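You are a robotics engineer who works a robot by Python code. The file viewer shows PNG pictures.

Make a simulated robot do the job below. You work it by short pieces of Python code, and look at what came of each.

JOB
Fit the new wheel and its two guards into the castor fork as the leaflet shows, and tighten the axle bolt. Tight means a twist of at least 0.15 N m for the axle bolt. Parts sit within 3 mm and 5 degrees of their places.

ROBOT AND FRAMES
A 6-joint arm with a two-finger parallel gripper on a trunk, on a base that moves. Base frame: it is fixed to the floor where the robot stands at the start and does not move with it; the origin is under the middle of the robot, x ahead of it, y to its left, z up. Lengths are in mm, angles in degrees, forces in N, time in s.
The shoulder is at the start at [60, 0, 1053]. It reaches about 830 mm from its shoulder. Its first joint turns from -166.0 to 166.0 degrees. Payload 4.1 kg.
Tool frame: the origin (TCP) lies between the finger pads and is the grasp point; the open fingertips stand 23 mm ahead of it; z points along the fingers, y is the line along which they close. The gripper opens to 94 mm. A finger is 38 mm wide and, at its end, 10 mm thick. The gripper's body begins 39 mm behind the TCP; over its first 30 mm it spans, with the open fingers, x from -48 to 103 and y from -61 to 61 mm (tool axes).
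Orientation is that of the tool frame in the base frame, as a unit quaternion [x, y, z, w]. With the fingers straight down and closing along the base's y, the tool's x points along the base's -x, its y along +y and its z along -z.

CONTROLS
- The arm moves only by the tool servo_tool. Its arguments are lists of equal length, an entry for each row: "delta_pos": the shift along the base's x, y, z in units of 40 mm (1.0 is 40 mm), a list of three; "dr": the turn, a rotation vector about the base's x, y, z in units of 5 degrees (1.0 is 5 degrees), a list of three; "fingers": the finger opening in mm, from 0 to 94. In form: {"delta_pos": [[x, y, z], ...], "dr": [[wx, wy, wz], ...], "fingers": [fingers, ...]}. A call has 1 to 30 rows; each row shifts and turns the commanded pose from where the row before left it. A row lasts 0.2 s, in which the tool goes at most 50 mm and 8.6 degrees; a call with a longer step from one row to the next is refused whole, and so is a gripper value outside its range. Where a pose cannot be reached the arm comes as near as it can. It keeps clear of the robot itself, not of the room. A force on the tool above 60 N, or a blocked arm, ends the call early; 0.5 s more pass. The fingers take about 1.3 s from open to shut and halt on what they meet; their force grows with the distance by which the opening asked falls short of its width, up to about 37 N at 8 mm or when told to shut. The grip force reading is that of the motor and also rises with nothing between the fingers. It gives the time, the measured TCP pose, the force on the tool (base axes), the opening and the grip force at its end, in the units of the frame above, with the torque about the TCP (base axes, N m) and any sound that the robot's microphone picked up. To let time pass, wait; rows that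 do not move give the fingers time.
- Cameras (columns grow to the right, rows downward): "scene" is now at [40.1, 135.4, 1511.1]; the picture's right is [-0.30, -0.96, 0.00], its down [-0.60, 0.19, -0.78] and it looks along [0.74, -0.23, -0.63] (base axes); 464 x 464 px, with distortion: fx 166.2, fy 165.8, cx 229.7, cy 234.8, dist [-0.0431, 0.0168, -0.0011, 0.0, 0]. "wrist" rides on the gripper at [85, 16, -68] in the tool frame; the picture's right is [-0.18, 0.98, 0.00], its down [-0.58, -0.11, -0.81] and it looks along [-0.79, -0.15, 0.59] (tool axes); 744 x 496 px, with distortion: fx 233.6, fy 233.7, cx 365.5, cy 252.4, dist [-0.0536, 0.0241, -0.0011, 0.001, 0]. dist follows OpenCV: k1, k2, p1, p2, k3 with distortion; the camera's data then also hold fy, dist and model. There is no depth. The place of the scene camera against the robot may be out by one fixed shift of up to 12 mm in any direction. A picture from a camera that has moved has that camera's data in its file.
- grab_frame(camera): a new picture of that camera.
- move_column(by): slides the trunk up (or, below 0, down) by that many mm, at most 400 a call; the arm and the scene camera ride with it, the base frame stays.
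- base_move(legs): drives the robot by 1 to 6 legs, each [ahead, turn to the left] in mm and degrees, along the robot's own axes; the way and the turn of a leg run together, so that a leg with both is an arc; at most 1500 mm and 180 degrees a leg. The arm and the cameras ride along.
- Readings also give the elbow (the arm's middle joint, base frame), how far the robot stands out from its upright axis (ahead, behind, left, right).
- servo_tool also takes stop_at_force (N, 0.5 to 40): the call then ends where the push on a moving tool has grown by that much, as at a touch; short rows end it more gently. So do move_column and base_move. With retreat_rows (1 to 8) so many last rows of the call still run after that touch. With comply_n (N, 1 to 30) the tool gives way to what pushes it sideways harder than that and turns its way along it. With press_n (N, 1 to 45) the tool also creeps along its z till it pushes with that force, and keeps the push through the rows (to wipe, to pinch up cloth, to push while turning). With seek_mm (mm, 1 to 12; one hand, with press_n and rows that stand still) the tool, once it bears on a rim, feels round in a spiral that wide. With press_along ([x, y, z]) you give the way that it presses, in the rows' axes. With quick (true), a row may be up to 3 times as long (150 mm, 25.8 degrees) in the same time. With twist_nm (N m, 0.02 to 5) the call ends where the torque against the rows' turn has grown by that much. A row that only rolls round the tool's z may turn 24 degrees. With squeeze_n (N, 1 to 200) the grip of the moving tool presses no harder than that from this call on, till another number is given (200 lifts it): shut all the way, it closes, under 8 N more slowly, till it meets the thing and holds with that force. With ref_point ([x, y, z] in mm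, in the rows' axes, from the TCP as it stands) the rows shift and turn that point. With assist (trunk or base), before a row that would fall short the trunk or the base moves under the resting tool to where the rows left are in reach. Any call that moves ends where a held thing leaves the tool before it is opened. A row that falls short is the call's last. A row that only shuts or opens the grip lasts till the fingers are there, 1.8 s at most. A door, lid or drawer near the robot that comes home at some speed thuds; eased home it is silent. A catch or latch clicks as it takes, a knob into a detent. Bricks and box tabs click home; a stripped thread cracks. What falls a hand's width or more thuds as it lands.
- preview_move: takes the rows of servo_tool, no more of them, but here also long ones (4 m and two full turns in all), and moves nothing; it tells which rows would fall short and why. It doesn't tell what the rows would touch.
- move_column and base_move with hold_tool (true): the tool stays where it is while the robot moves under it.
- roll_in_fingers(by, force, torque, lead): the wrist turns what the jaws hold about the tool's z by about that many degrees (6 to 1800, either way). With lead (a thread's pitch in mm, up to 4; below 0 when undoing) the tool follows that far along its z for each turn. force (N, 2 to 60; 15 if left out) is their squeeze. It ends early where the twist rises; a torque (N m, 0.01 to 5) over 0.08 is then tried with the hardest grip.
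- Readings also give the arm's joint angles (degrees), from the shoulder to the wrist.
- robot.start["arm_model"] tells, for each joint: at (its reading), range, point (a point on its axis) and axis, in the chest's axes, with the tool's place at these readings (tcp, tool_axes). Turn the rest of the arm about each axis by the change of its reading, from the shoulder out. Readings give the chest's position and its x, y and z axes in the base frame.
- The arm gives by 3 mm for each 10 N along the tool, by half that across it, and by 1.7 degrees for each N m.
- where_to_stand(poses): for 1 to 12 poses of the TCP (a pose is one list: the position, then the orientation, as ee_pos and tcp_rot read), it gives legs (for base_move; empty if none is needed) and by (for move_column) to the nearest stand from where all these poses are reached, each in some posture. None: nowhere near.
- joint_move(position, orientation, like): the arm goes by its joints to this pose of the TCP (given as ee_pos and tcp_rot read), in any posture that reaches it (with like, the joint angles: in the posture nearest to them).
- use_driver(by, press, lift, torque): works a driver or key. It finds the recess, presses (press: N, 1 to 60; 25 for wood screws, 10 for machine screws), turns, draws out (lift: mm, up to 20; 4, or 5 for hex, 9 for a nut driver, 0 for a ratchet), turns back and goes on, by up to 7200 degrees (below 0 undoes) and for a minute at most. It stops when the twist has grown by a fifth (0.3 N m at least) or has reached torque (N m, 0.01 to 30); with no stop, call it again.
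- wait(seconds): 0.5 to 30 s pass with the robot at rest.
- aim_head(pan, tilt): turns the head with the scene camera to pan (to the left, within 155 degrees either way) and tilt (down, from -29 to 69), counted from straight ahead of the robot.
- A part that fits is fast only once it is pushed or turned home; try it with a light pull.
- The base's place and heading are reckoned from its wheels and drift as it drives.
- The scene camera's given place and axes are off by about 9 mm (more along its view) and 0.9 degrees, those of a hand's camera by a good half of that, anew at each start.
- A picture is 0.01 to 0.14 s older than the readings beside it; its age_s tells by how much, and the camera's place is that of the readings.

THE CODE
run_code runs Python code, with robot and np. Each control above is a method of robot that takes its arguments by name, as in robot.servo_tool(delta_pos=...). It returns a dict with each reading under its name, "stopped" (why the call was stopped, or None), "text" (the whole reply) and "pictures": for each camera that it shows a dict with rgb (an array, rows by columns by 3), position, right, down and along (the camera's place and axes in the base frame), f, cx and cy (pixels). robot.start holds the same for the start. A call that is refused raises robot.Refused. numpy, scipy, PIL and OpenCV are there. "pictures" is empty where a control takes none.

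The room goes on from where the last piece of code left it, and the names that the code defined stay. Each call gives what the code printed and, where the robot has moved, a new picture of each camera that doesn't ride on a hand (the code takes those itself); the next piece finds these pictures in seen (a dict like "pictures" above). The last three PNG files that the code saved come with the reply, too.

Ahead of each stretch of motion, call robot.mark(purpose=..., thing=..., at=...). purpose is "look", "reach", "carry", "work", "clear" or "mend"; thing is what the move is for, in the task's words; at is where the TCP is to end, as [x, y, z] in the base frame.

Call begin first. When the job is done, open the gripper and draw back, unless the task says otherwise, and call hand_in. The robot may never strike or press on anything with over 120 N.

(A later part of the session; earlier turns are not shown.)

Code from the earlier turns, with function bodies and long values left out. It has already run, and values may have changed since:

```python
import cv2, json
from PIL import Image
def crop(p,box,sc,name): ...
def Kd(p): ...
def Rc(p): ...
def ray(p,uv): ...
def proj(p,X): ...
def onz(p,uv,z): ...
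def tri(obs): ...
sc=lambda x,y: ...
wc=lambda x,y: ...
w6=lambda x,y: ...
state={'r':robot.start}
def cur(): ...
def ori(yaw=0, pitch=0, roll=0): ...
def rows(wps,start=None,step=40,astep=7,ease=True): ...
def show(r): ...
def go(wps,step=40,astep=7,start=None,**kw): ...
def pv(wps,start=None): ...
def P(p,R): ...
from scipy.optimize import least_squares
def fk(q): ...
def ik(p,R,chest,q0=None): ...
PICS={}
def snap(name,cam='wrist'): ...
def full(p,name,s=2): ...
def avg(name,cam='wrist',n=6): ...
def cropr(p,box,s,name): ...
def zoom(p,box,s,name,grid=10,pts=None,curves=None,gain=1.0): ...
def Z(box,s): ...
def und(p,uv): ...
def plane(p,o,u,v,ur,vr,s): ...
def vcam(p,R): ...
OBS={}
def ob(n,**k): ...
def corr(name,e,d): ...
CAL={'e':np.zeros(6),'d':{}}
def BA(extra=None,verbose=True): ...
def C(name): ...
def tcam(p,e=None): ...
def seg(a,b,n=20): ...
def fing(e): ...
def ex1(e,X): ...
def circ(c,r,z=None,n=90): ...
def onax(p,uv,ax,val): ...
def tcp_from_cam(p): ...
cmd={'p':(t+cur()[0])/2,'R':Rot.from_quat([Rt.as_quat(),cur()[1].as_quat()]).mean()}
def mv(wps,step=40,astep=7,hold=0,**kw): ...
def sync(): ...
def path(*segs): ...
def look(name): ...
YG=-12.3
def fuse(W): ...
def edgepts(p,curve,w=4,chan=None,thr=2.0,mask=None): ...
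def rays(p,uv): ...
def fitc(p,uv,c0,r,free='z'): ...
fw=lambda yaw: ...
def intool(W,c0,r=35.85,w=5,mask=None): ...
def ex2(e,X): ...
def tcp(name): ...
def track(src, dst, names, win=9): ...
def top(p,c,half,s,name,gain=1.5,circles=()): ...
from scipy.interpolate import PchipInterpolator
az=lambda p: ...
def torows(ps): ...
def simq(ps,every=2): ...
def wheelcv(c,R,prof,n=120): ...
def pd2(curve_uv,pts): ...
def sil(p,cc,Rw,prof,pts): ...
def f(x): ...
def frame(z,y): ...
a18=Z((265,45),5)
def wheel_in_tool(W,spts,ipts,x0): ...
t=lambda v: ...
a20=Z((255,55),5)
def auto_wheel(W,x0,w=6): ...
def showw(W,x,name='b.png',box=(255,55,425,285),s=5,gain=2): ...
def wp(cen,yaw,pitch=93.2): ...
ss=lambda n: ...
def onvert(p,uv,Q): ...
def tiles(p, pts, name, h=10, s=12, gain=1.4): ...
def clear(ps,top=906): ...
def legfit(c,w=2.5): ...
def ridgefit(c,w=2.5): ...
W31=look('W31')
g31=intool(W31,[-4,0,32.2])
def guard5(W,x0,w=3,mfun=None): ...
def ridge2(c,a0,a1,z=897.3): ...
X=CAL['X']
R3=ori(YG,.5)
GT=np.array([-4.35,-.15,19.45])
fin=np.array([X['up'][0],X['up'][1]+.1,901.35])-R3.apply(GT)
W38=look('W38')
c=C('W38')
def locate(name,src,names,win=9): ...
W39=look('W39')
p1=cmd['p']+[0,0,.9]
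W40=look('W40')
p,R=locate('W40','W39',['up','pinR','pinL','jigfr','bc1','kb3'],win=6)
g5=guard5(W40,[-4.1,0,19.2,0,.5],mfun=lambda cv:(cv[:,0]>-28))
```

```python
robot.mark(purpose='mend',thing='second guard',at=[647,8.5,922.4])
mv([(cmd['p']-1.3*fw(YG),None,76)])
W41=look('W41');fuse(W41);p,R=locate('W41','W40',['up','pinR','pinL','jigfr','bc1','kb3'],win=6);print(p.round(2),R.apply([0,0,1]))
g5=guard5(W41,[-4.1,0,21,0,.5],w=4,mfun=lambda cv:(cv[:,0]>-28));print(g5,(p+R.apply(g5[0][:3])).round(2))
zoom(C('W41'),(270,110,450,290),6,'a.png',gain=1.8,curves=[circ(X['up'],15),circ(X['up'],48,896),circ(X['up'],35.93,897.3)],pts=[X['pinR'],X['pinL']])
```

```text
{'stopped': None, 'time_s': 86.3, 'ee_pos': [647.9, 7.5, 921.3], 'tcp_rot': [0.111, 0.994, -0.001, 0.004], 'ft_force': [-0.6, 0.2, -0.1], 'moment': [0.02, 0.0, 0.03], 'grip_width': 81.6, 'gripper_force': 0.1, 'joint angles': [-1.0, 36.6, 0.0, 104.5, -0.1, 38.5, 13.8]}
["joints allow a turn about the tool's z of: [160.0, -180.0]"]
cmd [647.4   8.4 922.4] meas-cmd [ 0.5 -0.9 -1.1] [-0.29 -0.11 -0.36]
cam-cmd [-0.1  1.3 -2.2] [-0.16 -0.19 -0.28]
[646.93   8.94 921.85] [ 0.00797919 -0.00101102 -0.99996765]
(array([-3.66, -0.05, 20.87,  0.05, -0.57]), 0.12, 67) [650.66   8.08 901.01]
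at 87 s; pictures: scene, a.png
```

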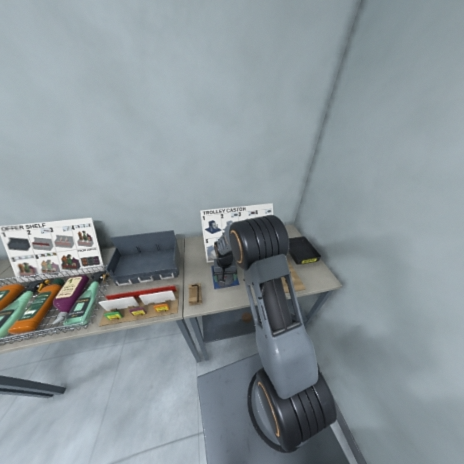

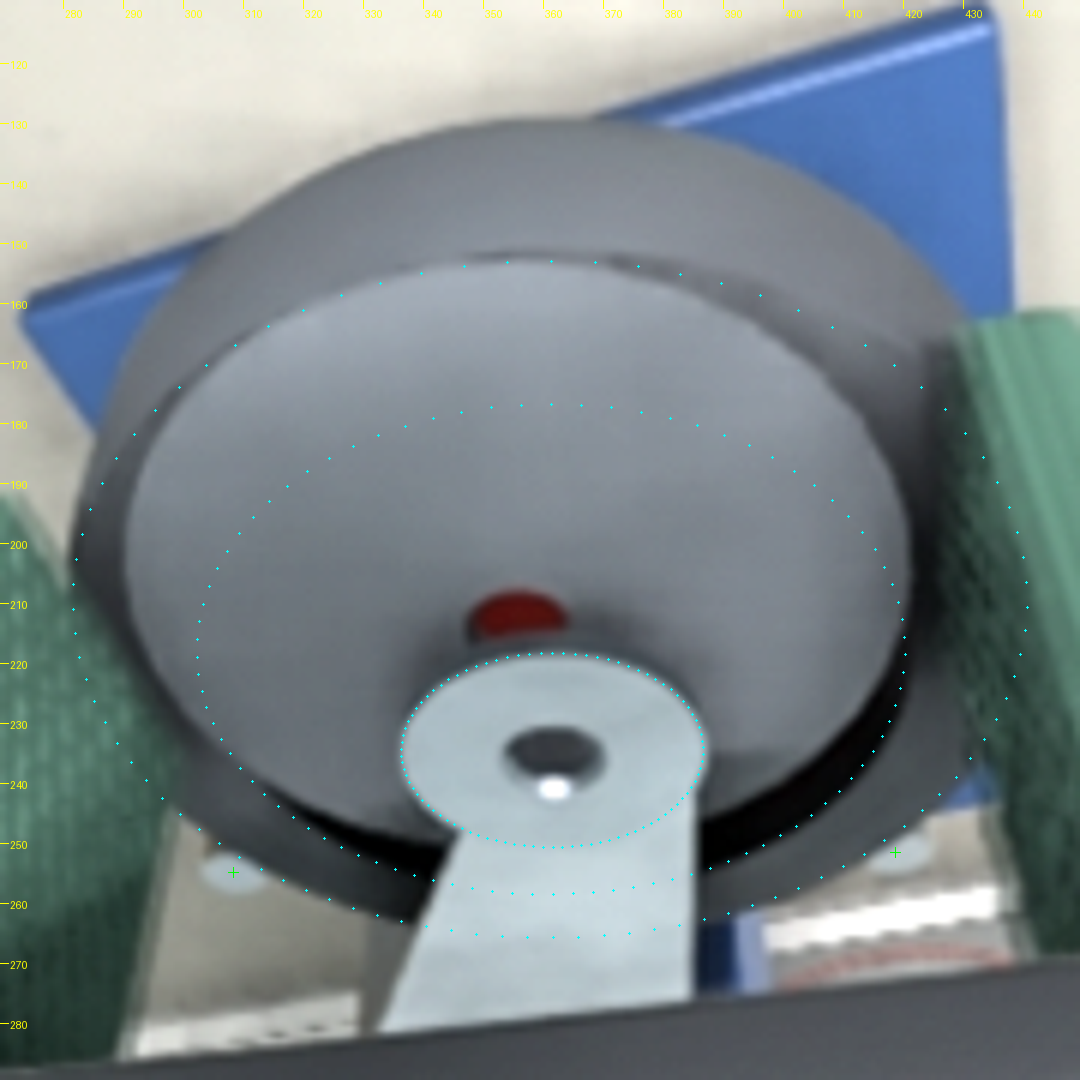

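```python
cmd['p']=p.copy();cmd['R']=R
robot.mark(purpose='carry',thing='second guard',at=[661.6,5.7,922.2])
mv([(cmd['p'],None,0)],squeeze_n=8)
W42=look('W42');fuse(W42);g5=guard5(W42,[-3.7,0,20.8,0,-.5],w=3,mfun=lambda cv:(cv[:,0]>-28));print(g5)
if 69<state['r']['grip_width']<73.5:
    GT=g5[0][:3];gp=p+R.apply(GT);d=X['up']+[0,.1,0]-gp;d[2]=0;print(d)
    p1=p+[0,0,901.4-gp[2]]
    mv(path((p1+d*.06,None,0,2),(p1+d*.85,None,0,2.5),(p1+d*.98,None,0,1)),hold=3,stop_at_force=4)
    W43=look('W43');fuse(W43);p,R=locate('W43','W41',['up','pinR','pinL','jigfr','bc1','kb3'],win=6);print(p.round(2))
    g5=guard5(W43,g5[0],w=3,mfun=lambda cv:(cv[:,0]>-28));print(g5,(p+R.apply(g5[0][:3])).round(2),legfit(C('W43')))
    zoom(C('W43'),(270,100,450,280),6,'a.png',gain=1.8,curves=[circ(X['up'],15),circ(X['up'],35.85,901.2)],pts=[X['pinR'],X['pinL']])
```

```text
{'stopped': None, 'time_s': 87.3, 'ee_pos': [647.7, 7.7, 921.2], 'tcp_rot': [0.111, 0.994, -0.001, 0.004], 'ft_force': [0.0, -0.4, 0.3], 'moment': [0.02, 0.0, 0.0], 'grip_width': 71.4, 'gripper_force': 9.2, 'joint angles': [-1.0, 36.6, 0.0, 104.5, -0.1, 38.5, 13.8]}
['mean force: [0.01, -0.13, -0.04]', "joints allow a turn about the tool's z of: [160.0, -180.0]"]
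cmd [646.9   8.9 921.9] meas-cmd [ 0.8 -1.2 -0.7] [-0.1   0.01 -0.28]
cam-cmd [ 0.3  1.  -1.6] [ 0.02 -0.06 -0.18]
(array([-3.890e+00, -1.800e-01,  2.108e+01, -1.000e-02, -8.700e-01]), 0.14, 69)
[14.36461678 -2.99146383  0.        ]
{'stopped': None, 'time_s': 89.7, 'ee_pos': [662.5, 5.6, 921.8], 'tcp_rot': [0.111, 0.994, -0.001, 0.004], 'ft_force': [0.1, 0.1, 0.0], 'moment': [0.0, -0.02, -0.02], 'grip_width': 71.4, 'gripper_force': 9.5, 'joint angles': [-0.6, 38.3, 0.0, 100.9, -0.1, 40.3, 13.4]}
['mean force: [0.35, -0.28, -0.1]', "joints allow a turn about the tool's z of: [160.0, -180.0]"]
cmd [661.    6.  922.4] meas-cmd [ 1.5 -0.4 -0.6] [-0.1   0.01 -0.28]
cam-cmd [ 1.2 -0.1 -0.5] [ 0.02  0.07 -0.17]
lost pinR
lost pinL
lost bc1
lost kb3
[662.03   5.25 922.53]
(array([-3.77, -0.11, 21.11,  0.28, -0.68]), 0.1, 67) [665.83   4.29 901.45] (array([665.71,   4.25,  14.96]), 0.04, 50)
at 90 s; pictures: scene, a.png
```

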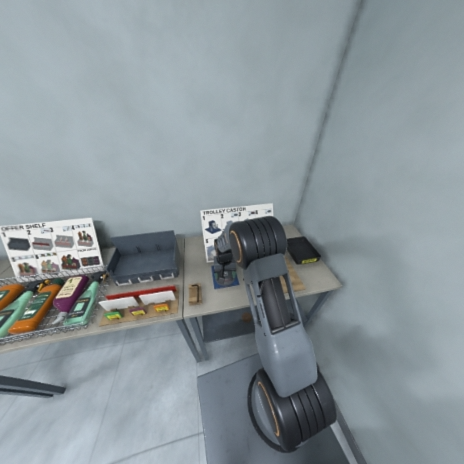

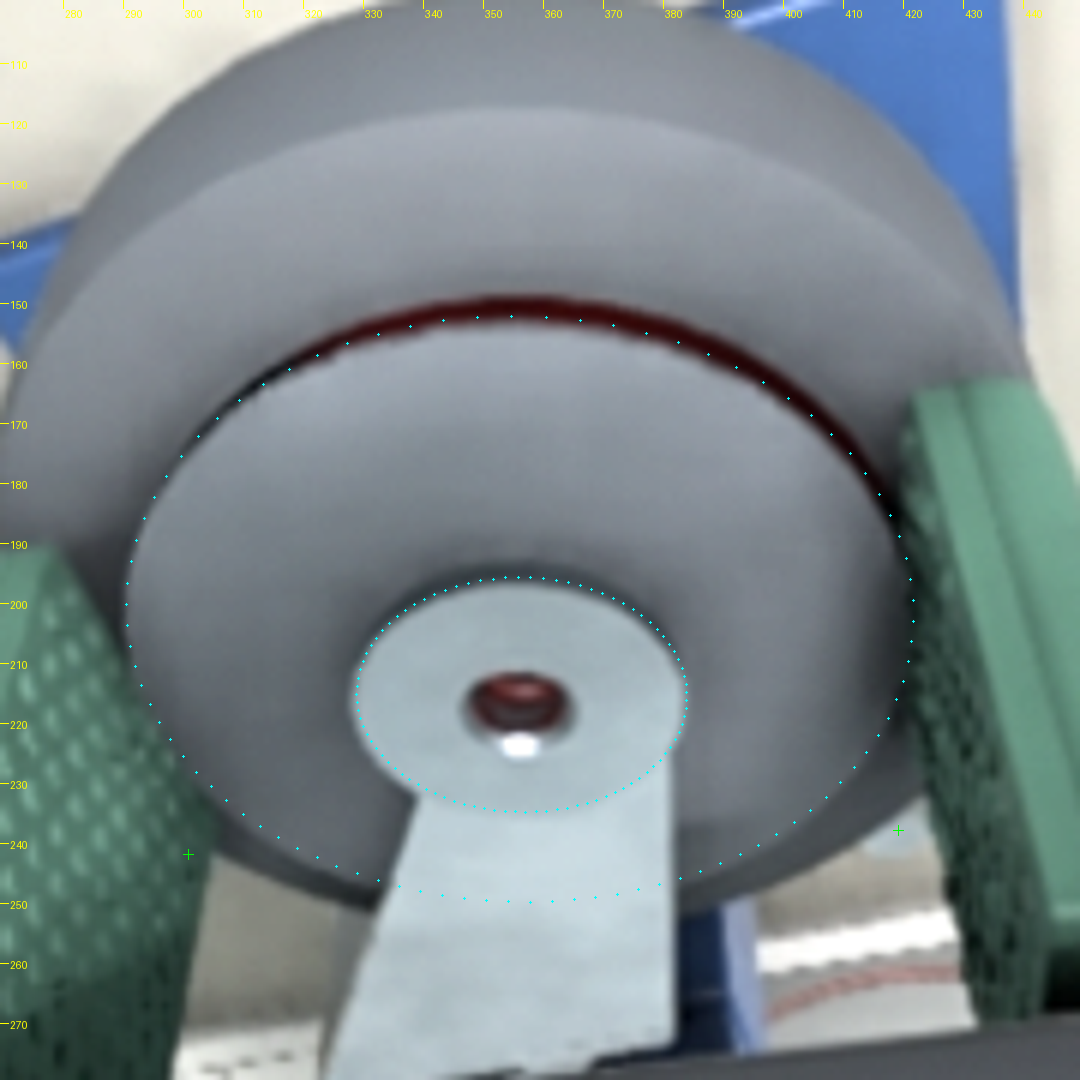

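```python
robot.mark(purpose='clear',thing='second guard',at=[662,0,950])
mv(dict(delta_pos=[[0,0,-.3/40],[0,0,0]],dr=[[0,0,0]]*2,fingers=[0,80]))
cmd['p']=np.array([661.6,5.8,922.1])
mv(path(([662,3,945],ori(YG),80,8)),hold=1)
W44=look('W44');fuse(W44);c=C('W44')
def stack(c):
    lf=legfit(c,3.5)[0];U=np.array([lf[0],lf[1],901.0]);cv=circ(U,35.85,n=120);an=np.degrees(np.arctan2(cv[:,1]-U[1],cv[:,0]-U[0]));m=(an>30)|(an<-55)
    e=edgepts(c,cv,w=1.6,mask=m)
    Q=np.array([lf[0],lf[1],897.25]);cv=circ(Q,35.93,n=120);e2=edgepts(c,cv,w=1.6,mask=np.abs((an-168+180)%360-180)<50)
    print('leg',lf,'guard',fitc(c,e,U,35.85,'r'),fitc(c,e,U,35.85,'z'),'ridge',fitc(c,e2,Q,35.93,'none'));return lf
lf=stack(c);stack(C('W43'))
zoom(c,(270,60,450,240),6,'a.png',gain=1.8,curves=[circ(lf,15,905.45),circ(lf,35.85,901.0)],pts=[X['pinR'],X['pinL']])
c31=C('W31');zoom(c31,(485,130,565,195),12,'b.png',gain=1.8,pts=[X['washer']],curves=[circ(X['washer'],8,n=30)])
```

```text
{'stopped': None, 'time_s': 90.8, 'ee_pos': [662.5, 5.7, 921.7], 'tcp_rot': [0.111, 0.994, -0.001, 0.004], 'ft_force': [0.5, -0.7, -0.5], 'moment': [0.01, 0.02, 0.0], 'grip_width': 80.5, 'gripper_force': 0.1, 'joint angles': [-0.6, 38.3, 0.0, 100.9, -0.1, 40.3, 13.4]}
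["joints allow a turn about the tool's z of: [160.0, -180.0]"]
cmd [661.    6.  922.1] meas-cmd [ 1.5 -0.3 -0.4] [-0.1   0.01 -0.28]
{'stopped': None, 'time_s': 91.9, 'ee_pos': [660.9, 4.4, 943.9], 'tcp_rot': [0.111, 0.994, 0.002, 0.0], 'ft_force': [-0.9, 0.1, -0.7], 'moment': [-0.02, 0.0, 0.02], 'grip_width': 80.5, 'gripper_force': 0.1, 'joint angles': [-0.2, 35.7, 0.0, 100.7, 0.1, 43.5, 12.9]}
["joints allow a turn about the tool's z of: [160.0, -180.0]"]
cmd [662.   3. 945.] meas-cmd [-1.1  1.4 -1.1] [ 0.23 -0.02 -0.44]
cam-cmd [-1.1  0.2 -0.6] [-0.03  0.02 -0.42]
leg [664.74   5.63  14.91] guard (array([664.86,   5.73,  35.75]), 0.1, 91) (array([665.1 ,   5.62, 900.67]), 0.1, 91) ridge (array([665.19,   5.93,  35.93]), 0.07, 28)
leg [665.71   4.25  14.96] guard (array([666.22,   4.07,  36.23]), 0.16, 87) (array([665.34,   4.5 , 902.  ]), 0.16, 87) ridge (array([666.11,   4.73,  35.93]), 0.05, 29)
at 92 s; pictures: scene, a.png, b.png
```

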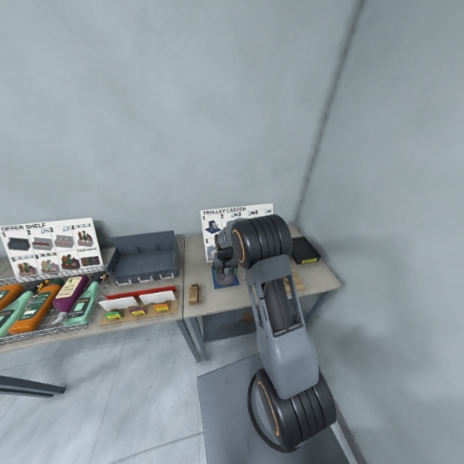

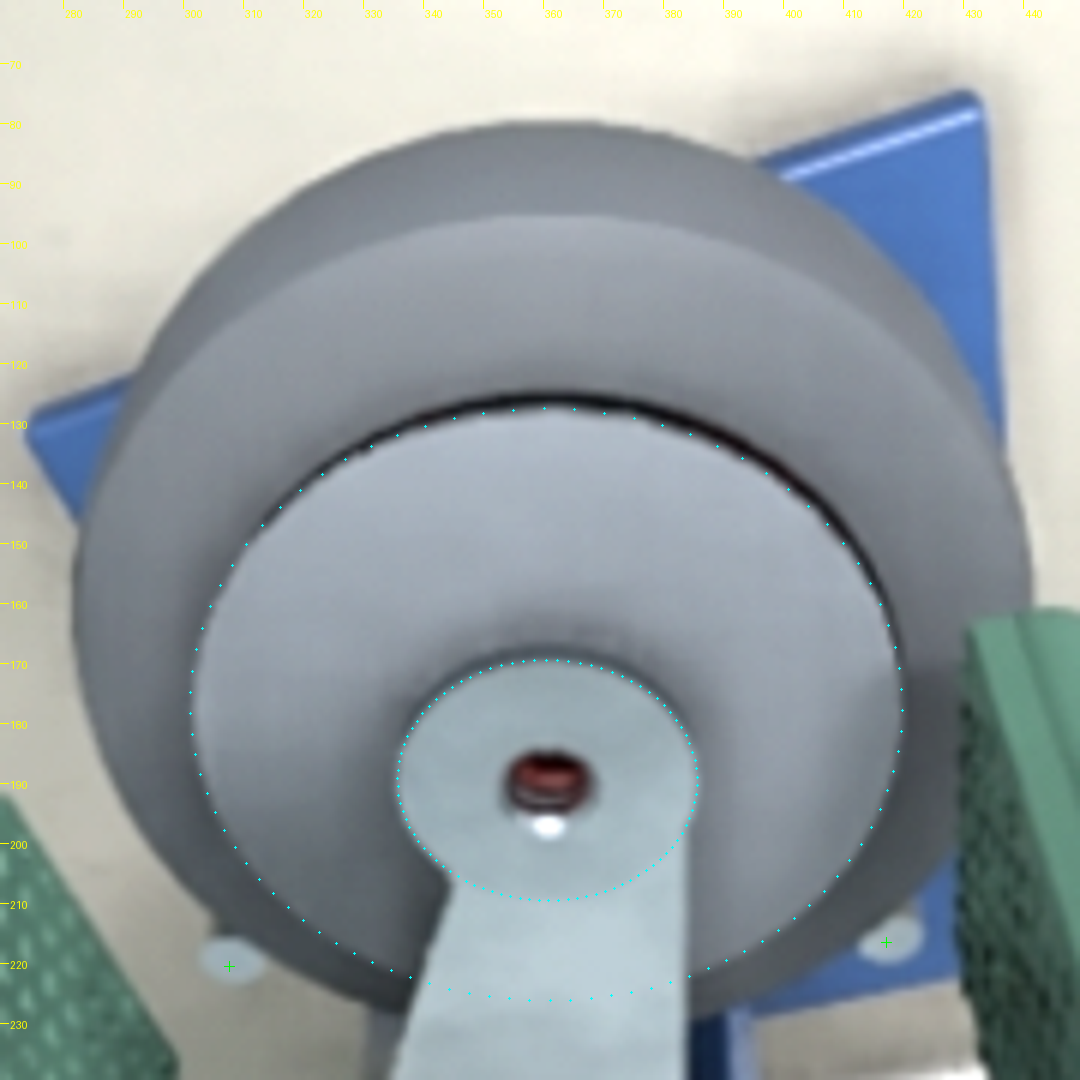

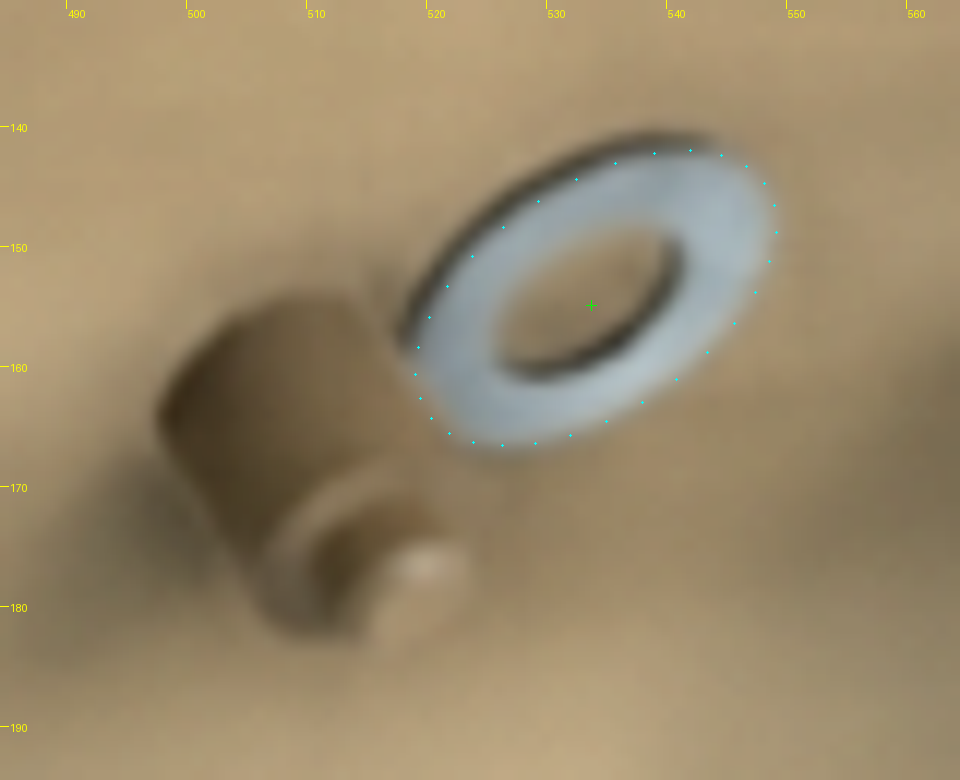

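```python
b31=Z((485,130),12)
for n in list(OBS):
    for k in('W38','W39','W40','W41','W43'): OBS[n].pop(k,None)
ob('washer',W31=b31(590,303));ob('g2',W31=tuple(proj(tcam(W31),g31[0])[0]));ob('blk2',W31=wc(1301,293));ob('lfbr',W31=wc(765,536))
ob('peg',W31=b31(422,595),W30=wc(536,472),W20=a20(598,494),W26=Z((255,35),5)(546,1090))
ob('blk2',W20=a20(581,284),W18=a18(550,246));ob('blk1',W20=a20(520,27),W18=a18(502,10));ob('bolt',W20=a20(783,83),W18=a18(731,60))
BA(ex2,False);X=CAL['X']
for k in('washer','peg','bolt','blk1','blk2','up','bc1'):print(k,X[k].round(2))
c31=C('W31');Pg=X['peg']
zoom(c31,(485,130,565,195),12,'b.png',gain=1.8,pts=[X['washer'],Pg],curves=[circ(X['washer'],8,n=30),circ(X['washer'],8,X['washer'][2]-1.6,n=30),circ(Pg,5.3,X['washer'][2]-1.6,n=30)])
print(np.degrees(np.arctan2(*(X['washer']-Pg)[[1,0]])))
```

```text
e [ 1.14  5.34 -6.11  0.02  0.18  0.72] [0.36 0.3  0.44 0.08 0.08 0.08] cost 83.4
{('kb3', 'W37'): [0.3, -1.3]}
washer [ 695.62 -221.49  829.48]
peg [ 696.56 -234.72  844.72]
bolt [ 702.81 -175.78  883.61]
blk1 [ 690.15 -159.69  859.52]
blk2 [ 687.1  -188.8   858.93]
up [665.27   4.76 905.47]
bc1 [ 539.5  -121.5   826.55]
94.0554905216957
at 92 s; pictures: b.png
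```

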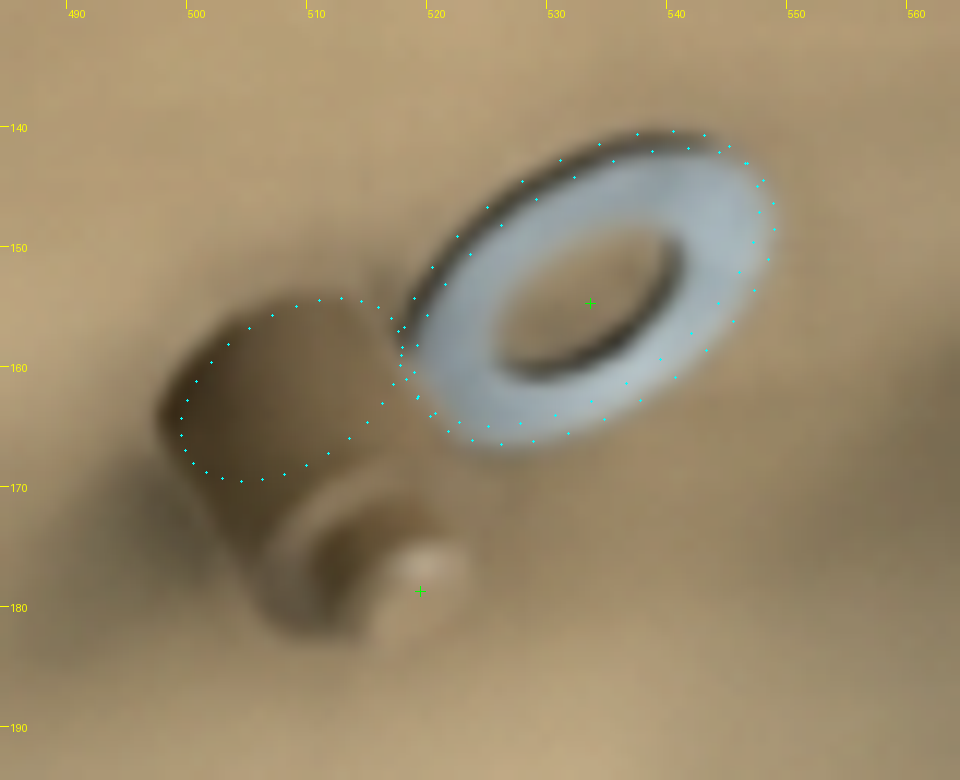

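```python
cmd['p']=np.array([661.5,3.0,944.3]);cmd['R']=W44['fused'][1]
Wa=X['washer'].copy();YA=91
robot.mark(purpose='reach',thing='washer',at=(Wa+[0,0,21.8]).tolist())
kn=np.array([[*cmd['p'],YG],[678,-110,942,40],[692,-205,925,80],[Wa[0],Wa[1]-1,895,YA],[Wa[0],Wa[1],Wa[2]+31,YA]]);sp=PchipInterpolator([0,.4,.68,.83,1],kn)
u=np.linspace(0,1,20)[1:]
PS=[(v[:3],ori(v[3]),26) for v in sp(u)]
A=torows(PS);pr=robot.preview_move(**A)['text'];print(pr)
if pr.startswith('every'):
    mv(A,hold=1)
    W45=look('W45');fuse(W45);c=C('W45');full(W45,'w.png')
    zoom(c,(300,150,410,260),10,'a.png',gain=1.8,pts=[Wa,Pg],curves=[circ(Wa,8,n=30)])
```

```text
max step 21.243304653048778 8.362635808956004 19
every row is in reach
{'stopped': None, 'time_s': 96.5, 'ee_pos': [696.8, -221.1, 860.4], 'tcp_rot': [0.716, -0.699, -0.002, 0.001], 'ft_force': [0.9, 0.0, -0.4], 'moment': [-0.02, 0.0, -0.01], 'grip_width': 25.2, 'gripper_force': 0.1, 'joint angles': [23.8, 58.0, 0.0, 75.6, 0.0, 46.6, -115.1]}
["joints allow a turn about the tool's z of: [280.0, -50.0]"]
cmd [ 695.6 -221.5  860.5] meas-cmd [ 1.2  0.4 -0.1] [0.08 0.24 0.38]
cam-cmd [ 1.1 -1.6 -0.6] [0.03 0.1  0.28]
at 97 s; pictures: scene, w.png, a.png
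```

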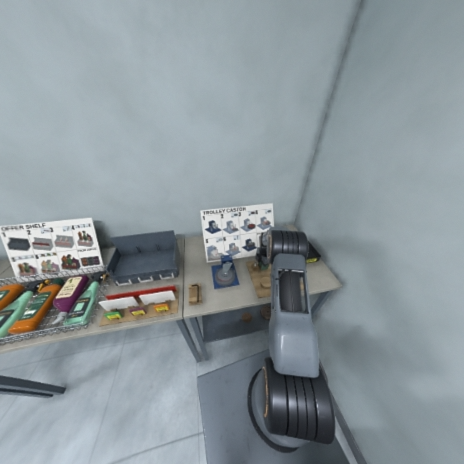

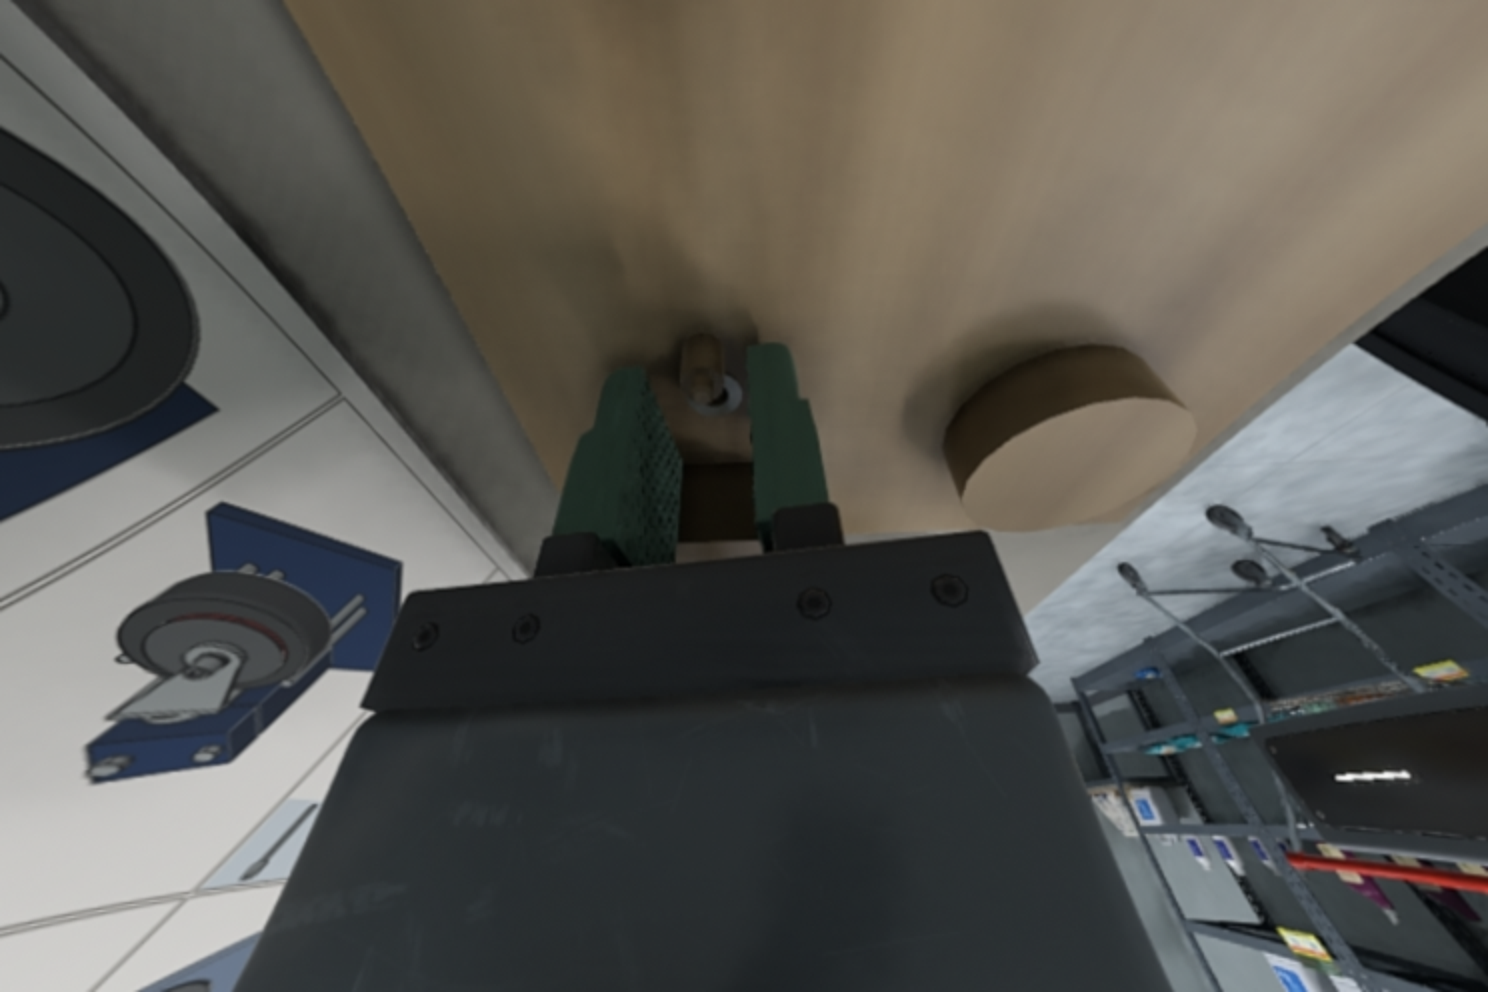

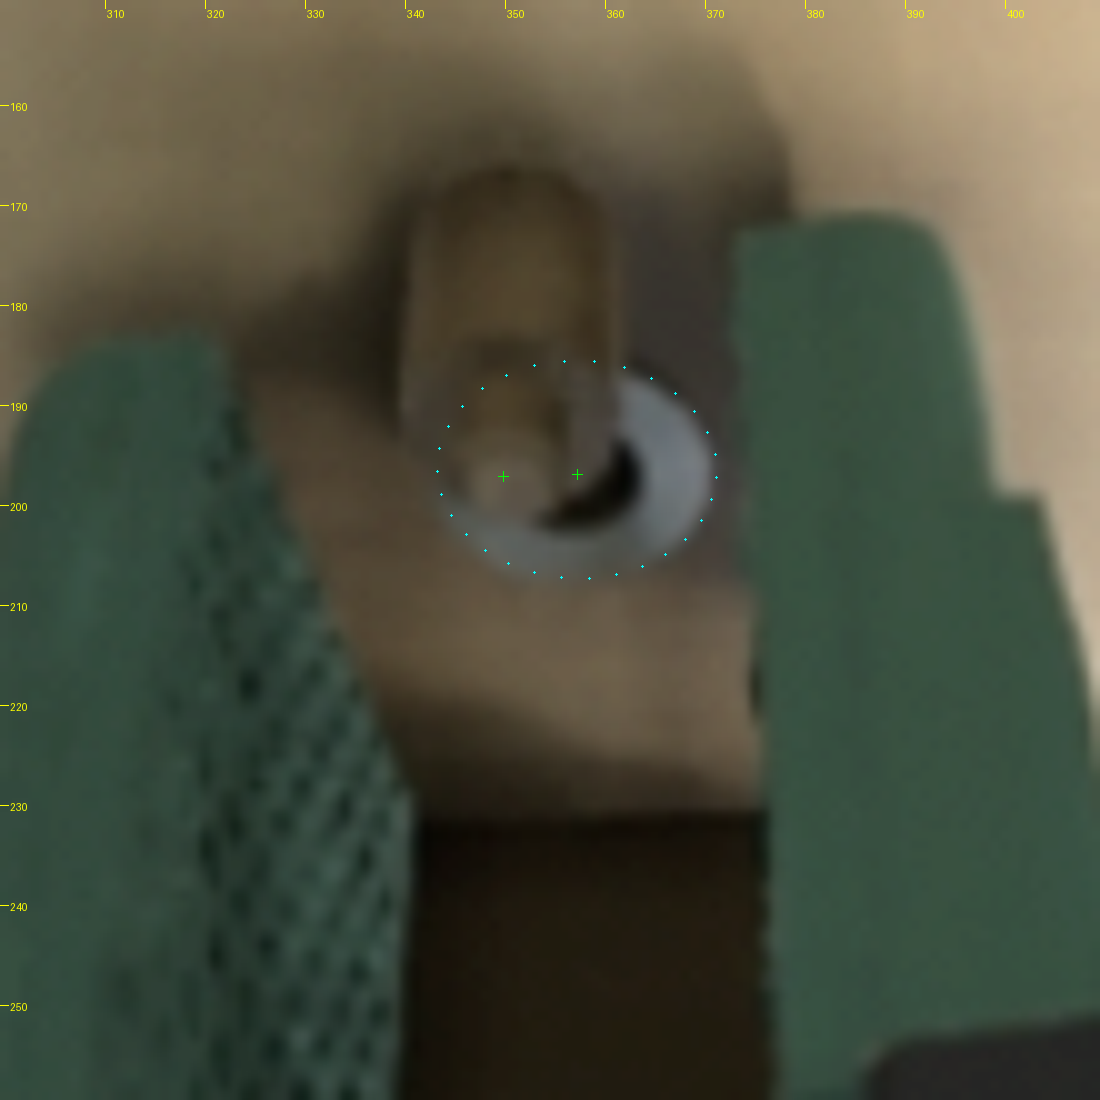

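```python
cmd['p'],cmd['R']=W45['fused'][0].copy(),W45['fused'][1]
q=np.array([695.85,-221.5,853.2])
mv(path((q,ori(YA),22,3.5),(q+[0,0,-4],None,22,.6)),hold=1,stop_at_force=2.5)
W46=look('W46');fuse(W46);c=C('W46')
def washer_tool(W,c0,free='xy',mask=None):
    tc=tcam(W);c=np.array(c0,float)
    for w in(3,1.8):
        cv=circ(c,8,n=60);e=edgepts(tc,cv,w=w,mask=None if mask is None else mask(cv));o=fitc(tc,e,c,8,'r');c[:2]=o[0][:2]
    return o
print(W46['fused'][0],washer_tool(W46,[0,0,21.4],mask=lambda cv:(cv[:,0]<-1)|(cv[:,1]>5)))
zoom(c,(300,150,410,260),10,'a.png',gain=1.8,pts=[Wa,Pg],curves=[circ(Wa,8,n=30)])
```

```text
{'stopped': "stopped in row 10: the force on the tool changed by as much as was asked; the commanded pose now lies on the row's line, as far along as the tool got", 'time_s': 99.0, 'ee_pos': [694.8, -220.7, 851.3], 'tcp_rot': [0.713, -0.702, -0.001, 0.002], 'ft_force': [-0.4, -0.1, 0.5], 'moment': [-0.03, -0.03, 0.0], 'grip_width': 22.3, 'gripper_force': 0.0, 'joint angles': [23.8, 58.8, 0.0, 75.7, 0.0, 45.6, -114.6]}
["joints allow a turn about the tool's z of: [280.0, -50.0]", "stopped in row 10: the force on the tool changed by as much as was asked; the commanded pose now lies on the row's line, as far along as the tool got"]
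cmd [ 695.8 -221.5  849.2] meas-cmd [-1.   0.8  2.1] [-0.08  0.24 -0.11]
cam-cmd [ 0.2 -2.2  0.3] [ 0.13 -0.15 -0.12]
[ 694.92310682 -221.8190892   851.47483081] (array([ 0.75, -0.6 ,  8.03]), 0.1, 35)
at 99 s; pictures: scene, a.png
```

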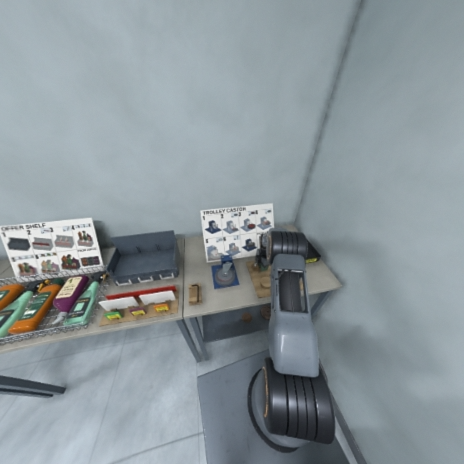

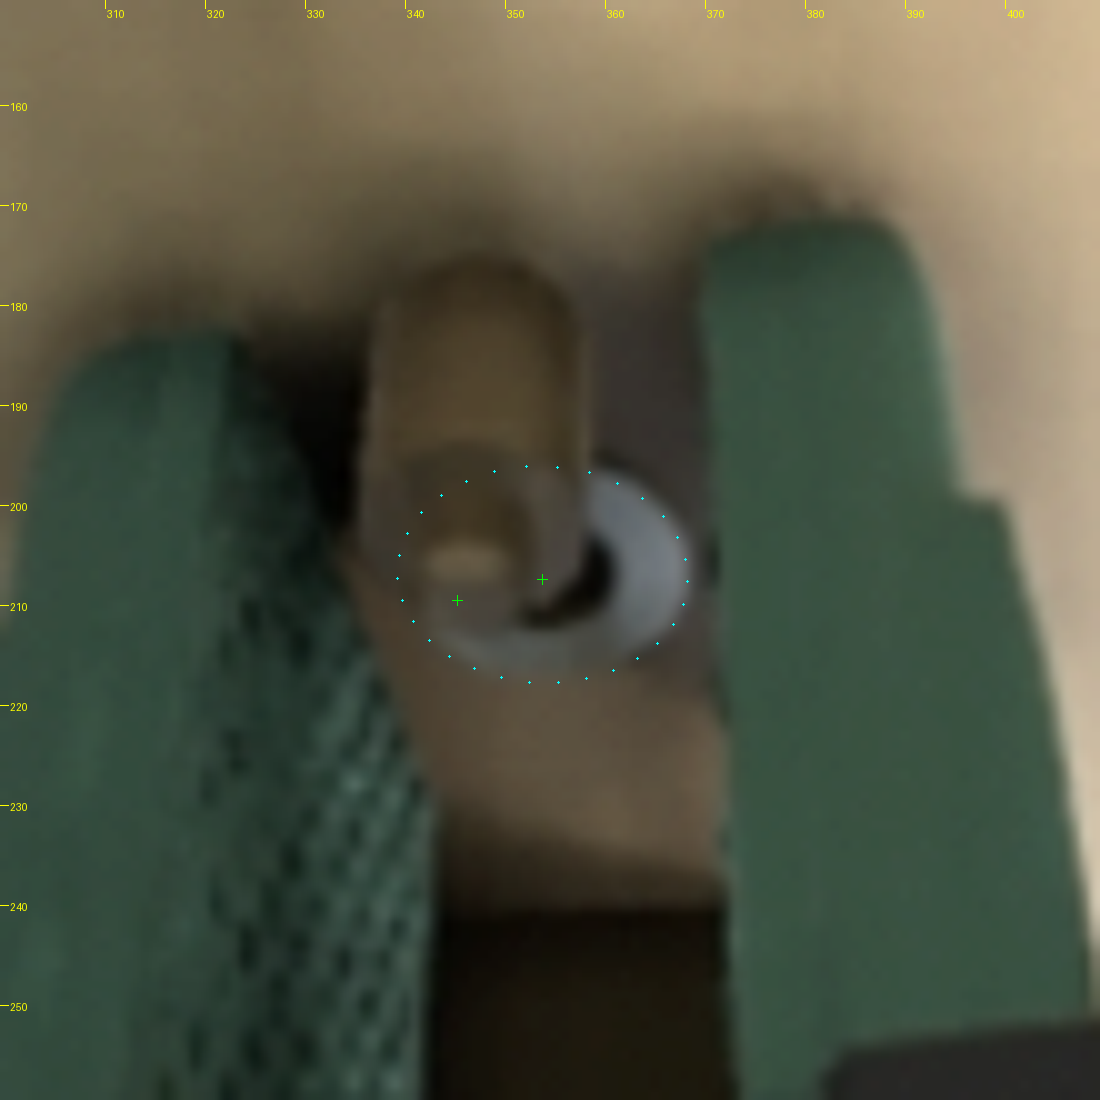

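```python
cmd['p']=np.array([695.1,-221.3,851.4]);cmd['R']=ori(YA)
mv(dict(delta_pos=[[.6/40,0,-.1/40],[0,0,0]],dr=[[0,0,0]]*2,fingers=[22,0]),squeeze_n=6)
W47=look('W47');fuse(W47)
if 12.5<state['r']['grip_width']<17:
    robot.mark(purpose='carry',thing='washer',at=[665.3,4.8,928.8])
    mv(path((cmd['p']+[0,.6,5],None,0,5),(cmd['p']+[0,.6,26],None,0,10)))
W48=look('W48');fuse(W48)
im=np.hstack([np.clip(W['rgb'][160:250,310:400]*2.0,0,255).astype(np.uint8) for W in(W47,W48)])
Image.fromarray(im).resize((im.shape[1]*8,im.shape[0]*8),Image.BICUBIC).save('a.png');print(washer_tool(W48,[.7,0,21.4]))
```

```text
{'stopped': None, 'time_s': 100.3, 'ee_pos': [695.7, -222.5, 851.0], 'tcp_rot': [0.711, -0.703, 0.001, -0.001], 'ft_force': [-1.3, 0.2, -0.3], 'moment': [0.01, 0.0, -0.04], 'grip_width': 14.4, 'gripper_force': 8.0, 'joint angles': [23.8, 58.8, 0.0, 75.9, 0.0, 45.1, -114.6]}
["joints allow a turn about the tool's z of: [280.0, -50.0]"]
cmd [ 695.7 -221.3  851.3] meas-cmd [ 0.  -1.2 -0.3] [ 0.   -0.16 -0.35]
cam-cmd [-0.1 -1.3 -0.1] [-0.17 -0.2  -0.18]
{'stopped': None, 'time_s': 101.7, 'ee_pos': [695.2, -220.1, 876.9], 'tcp_rot': [0.711, -0.703, 0.002, -0.002], 'ft_force': [0.8, -0.2, 0.5], 'moment': [-0.02, 0.04, 0.02], 'grip_width': 14.4, 'gripper_force': 8.3, 'joint angles': [23.7, 55.4, 0.0, 77.2, 0.0, 47.1, -114.5]}
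["joints allow a turn about the tool's z of: [280.0, -50.0]"]
cmd [ 695.7 -220.7  877.3] meas-cmd [-0.5  0.6 -0.4] [ 0.   -0.32 -0.35]
cam-cmd [-0.6 -1.2  1.6] [-0.13 -0.13 -0.16]
(array([-1.92,  0.1 ,  7.97]), 0.04, 25)
at 102 s; pictures: scene, a.png
```

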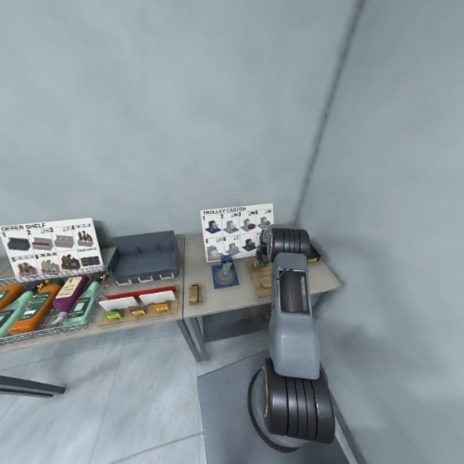

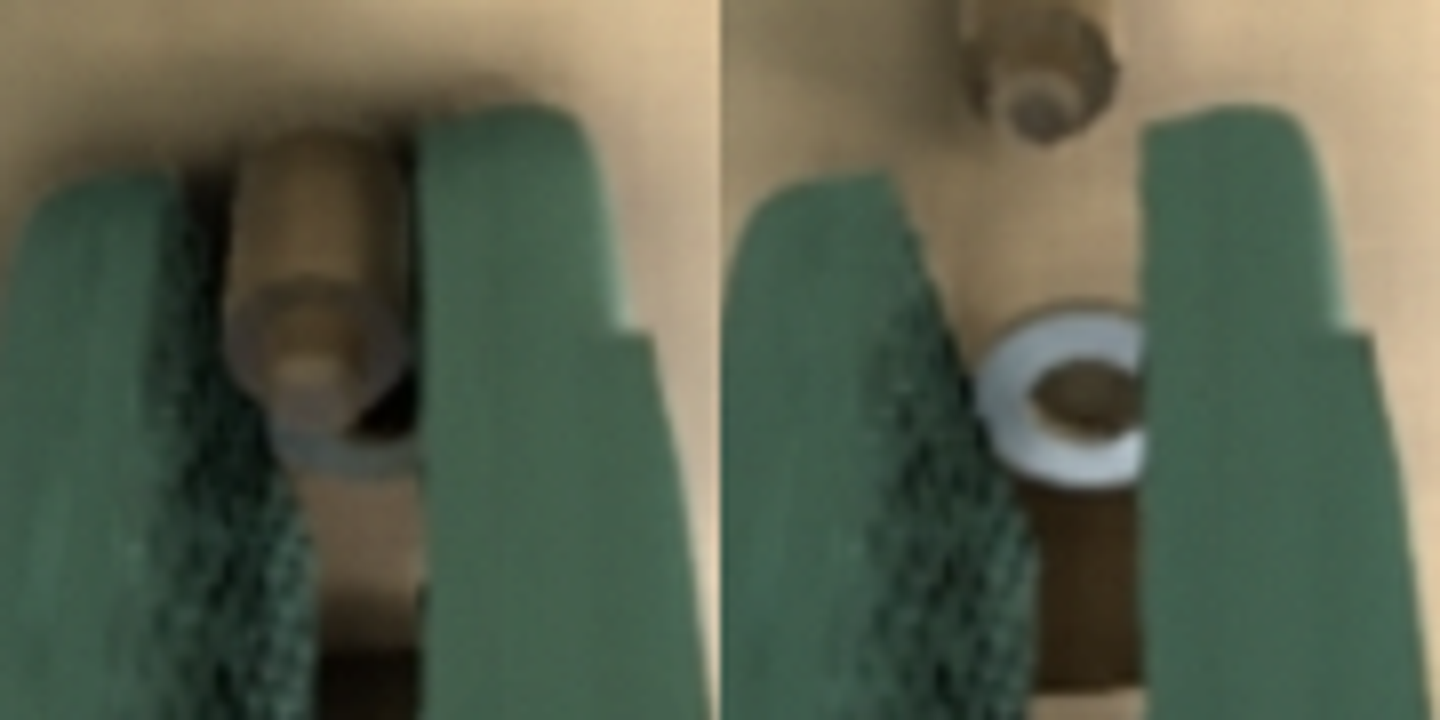

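```python
WT=np.array([-1.9,0,21.4]);RA=ori(YA)
fin=X['up']+[0,0,1.6]-RA.apply(WT)
kn=np.array([cmd['p'],[690,-218,915],[680,-170,938],[669,-40,945],fin+[0,0,3]]);sp=PchipInterpolator([0,.2,.4,.75,1],kn)
mv(torows([(v,RA,0) for v in sp(ss(14))]),hold=2)
W49=look('W49');fuse(W49);c=C('W49')
def leg_tool(W,w=4):
    # fork tip circle, returned in the base frame of this picture
    c=C([k for k in PICS if PICS[k] is W][0]);U=X['up'].copy();p,R=W['fused']
    for ww in(w,2):
        cv=circ(U,15,n=180);an=np.degrees(np.arctan2(cv[:,1]-U[1],cv[:,0]-U[0]));uv=proj(c,cv)
        g=W['rgb'].astype(float);gr=(g[...,1]>g[...,0]*1.22)&(g[...,1]>g[...,2]*1.04);gr=cv2.dilate(gr.astype(np.uint8),np.ones((7,7)))>0
        m=((an>85)|(an<-125))&~gr[uv[:,1].round().astype(int),uv[:,0].round().astype(int)]
        o=fitc(c,edgepts(c,cv,w=ww,mask=m),U,15,'none');U[:2]=o[0][:2]
    return U,o[1:]
print(washer_tool(W49,WT))
zoom(c,(260,110,450,280),6,'a.png',gain=1.6,curves=[circ(X['up'],15),circ(X['up'],35.85,901)],pts=[X['pinR'],X['pinL']])
```

```text
max step 37.90210958002333 0.0 14
{'stopped': None, 'time_s': 105.0, 'ee_pos': [665.6, 2.6, 931.1], 'tcp_rot': [0.713, -0.701, 0.0, 0.001], 'ft_force': [-0.8, -0.2, -0.1], 'moment': [-0.01, 0.01, -0.01], 'grip_width': 14.4, 'gripper_force': 7.5, 'joint angles': [-0.3, 38.0, 0.0, 99.5, -0.2, 42.6, -90.4]}
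['mean force: [0.22, 0.14, -0.1]', "joints allow a turn about the tool's z of: [260.0, -80.0]"]
cmd [665.3   2.9 931.5] meas-cmd [ 0.3 -0.3 -0.4] [-0.08  0.08 -0.03]
cam-cmd [ 0.5 -0.8  1. ] [-0.15  0.08 -0.18]
(array([-1.75, -0.01,  8.05]), 0.12, 40)
at 105 s; pictures: scene, a.png
```

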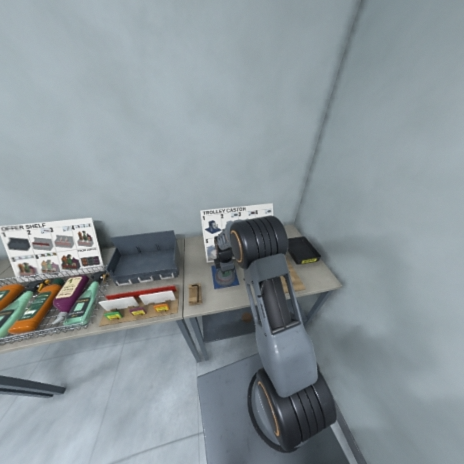

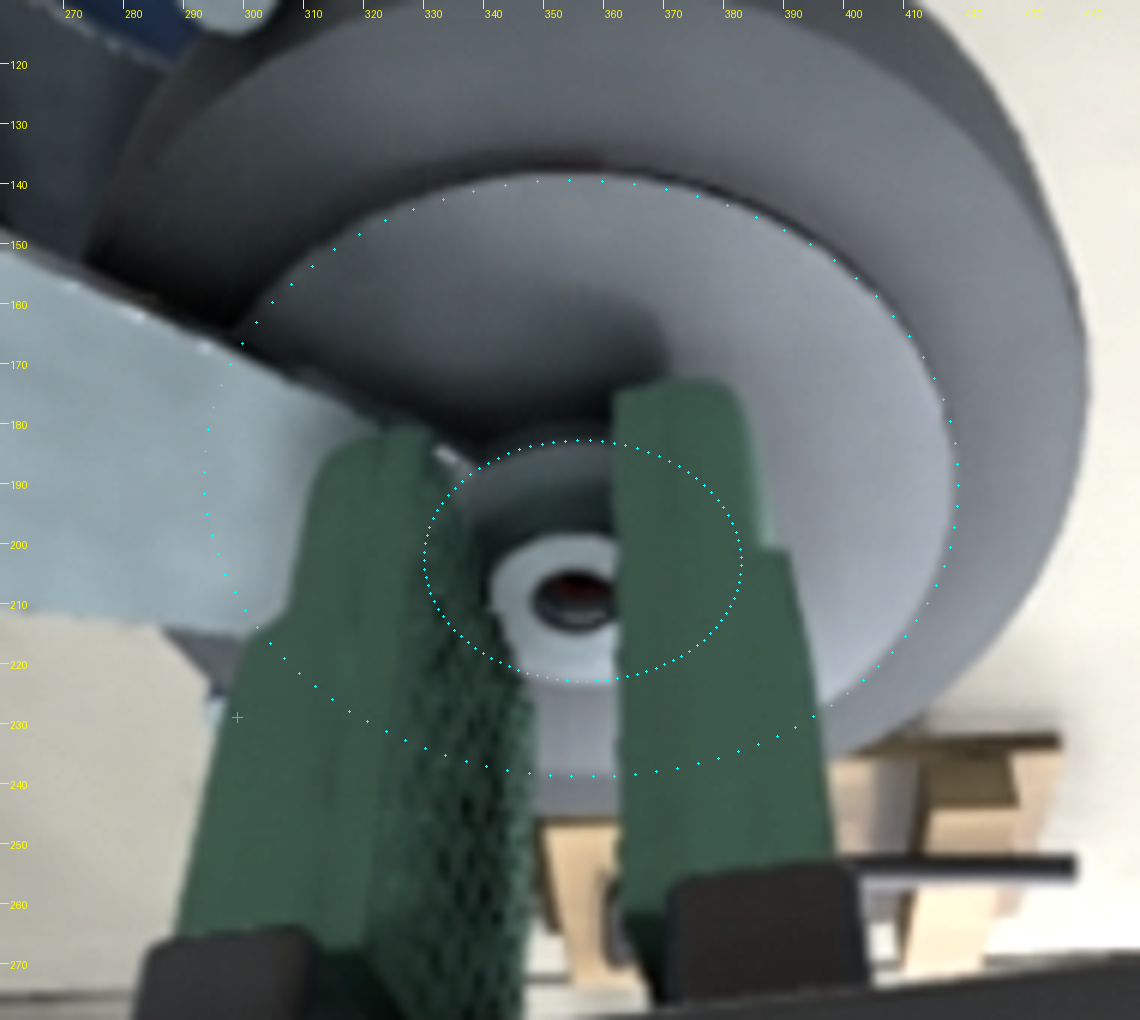

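```python
def green(W,k=7):
    g=W['rgb'].astype(float);gr=(g[...,1]>g[...,0]*1.25)&(g[...,1]>g[...,2]*1.08);return cv2.dilate(gr.astype(np.uint8),np.ones((k,k)))>0
def guard_ref(name,z=901.0):
    c=C(name);W=PICS[name];U=np.array([X['up'][0],X['up'][1],z]);gr=green(W)
    for ww in(2.2,1.5):
        cv=circ(U,35.85,n=180);an=np.degrees(np.arctan2(cv[:,1]-U[1],cv[:,0]-U[0]));uv=proj(c,cv)
        m=((an>15)|(an<-52))&~gr[uv[:,1].round().astype(int),uv[:,0].round().astype(int)]&(uv[:,1]<268)
        e=edgepts(c,cv,w=ww,mask=m);o=fitc(c,e,U,35.85,'r');U[:2]=o[0][:2]
    print('guard',o,fitc(c,e,U,35.85,'z'));return U
U=guard_ref('W49');p,R=W49['fused'];wpos=p+R.apply([-1.8,0,21.4]);print(wpos)
d=U-wpos-[.1,.1,0];d[2]=0;print(d)
cmd['p']=p.copy();cmd['R']=R
if np.linalg.norm(d)<1.5:
    mv(path((p+d+[0,0,-1.6],None,0,1),(p+d+[0,0,-4.2],None,0,.45)),hold=1,stop_at_force=2.5)
    W50=look('W50');fuse(W50);U=guard_ref('W50');p,R=W50['fused'];wt=washer_tool(W50,WT);wpos=p+R.apply([wt[0][0],wt[0][1],21.4]);print(wt,wpos,U-wpos)
    zoom(C('W50'),(300,160,410,260),10,'a.png',gain=1.8,curves=[circ(U,15,905.47),circ(U,8,907.07,n=30)])
```

```text
guard (array([665.82,   4.16,  35.86]), 0.05, 94) (array([665.82,   4.14, 901.03]), 0.05, 94)
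[665.63963924   4.0723708  910.37666767]
[ 0.08036076 -0.0123708   0.        ]
{'stopped': "stopped in row 6: the force on the tool changed by as much as was asked; the commanded pose now lies on the row's line, as far along as the tool got", 'time_s': 106.7, 'ee_pos': [666.2, 3.0, 930.0], 'tcp_rot': [0.713, -0.701, 0.0, 0.001], 'ft_force': [0.3, -0.6, -0.1], 'moment': [0.04, 0.0, -0.01], 'grip_width': 14.4, 'gripper_force': 8.5, 'joint angles': [-0.3, 38.2, 0.0, 99.5, -0.1, 42.4, -90.5]}
["joints allow a turn about the tool's z of: [260.0, -80.0]", "stopped in row 6: the force on the tool changed by as much as was asked; the commanded pose now lies on the row's line, as far along as the tool got"]
cmd [665.8   2.3 927.6] meas-cmd [0.4 0.7 2.4] [0.04 0.   0.1 ]
cam-cmd [ 0.2 -1.5 -0.5] [-0.03  0.09 -0.15]
guard (array([666.3 ,   3.85,  35.84]), 0.03, 94) (array([666.31,   3.89, 900.96]), 0.03, 94)
(array([-1.97,  0.02,  8.06]), 0.09, 39) [666.18817095   4.17543231 908.34492283] [ 0.11182905 -0.32543231 -7.34492283]
at 107 s; pictures: scene, a.png
```

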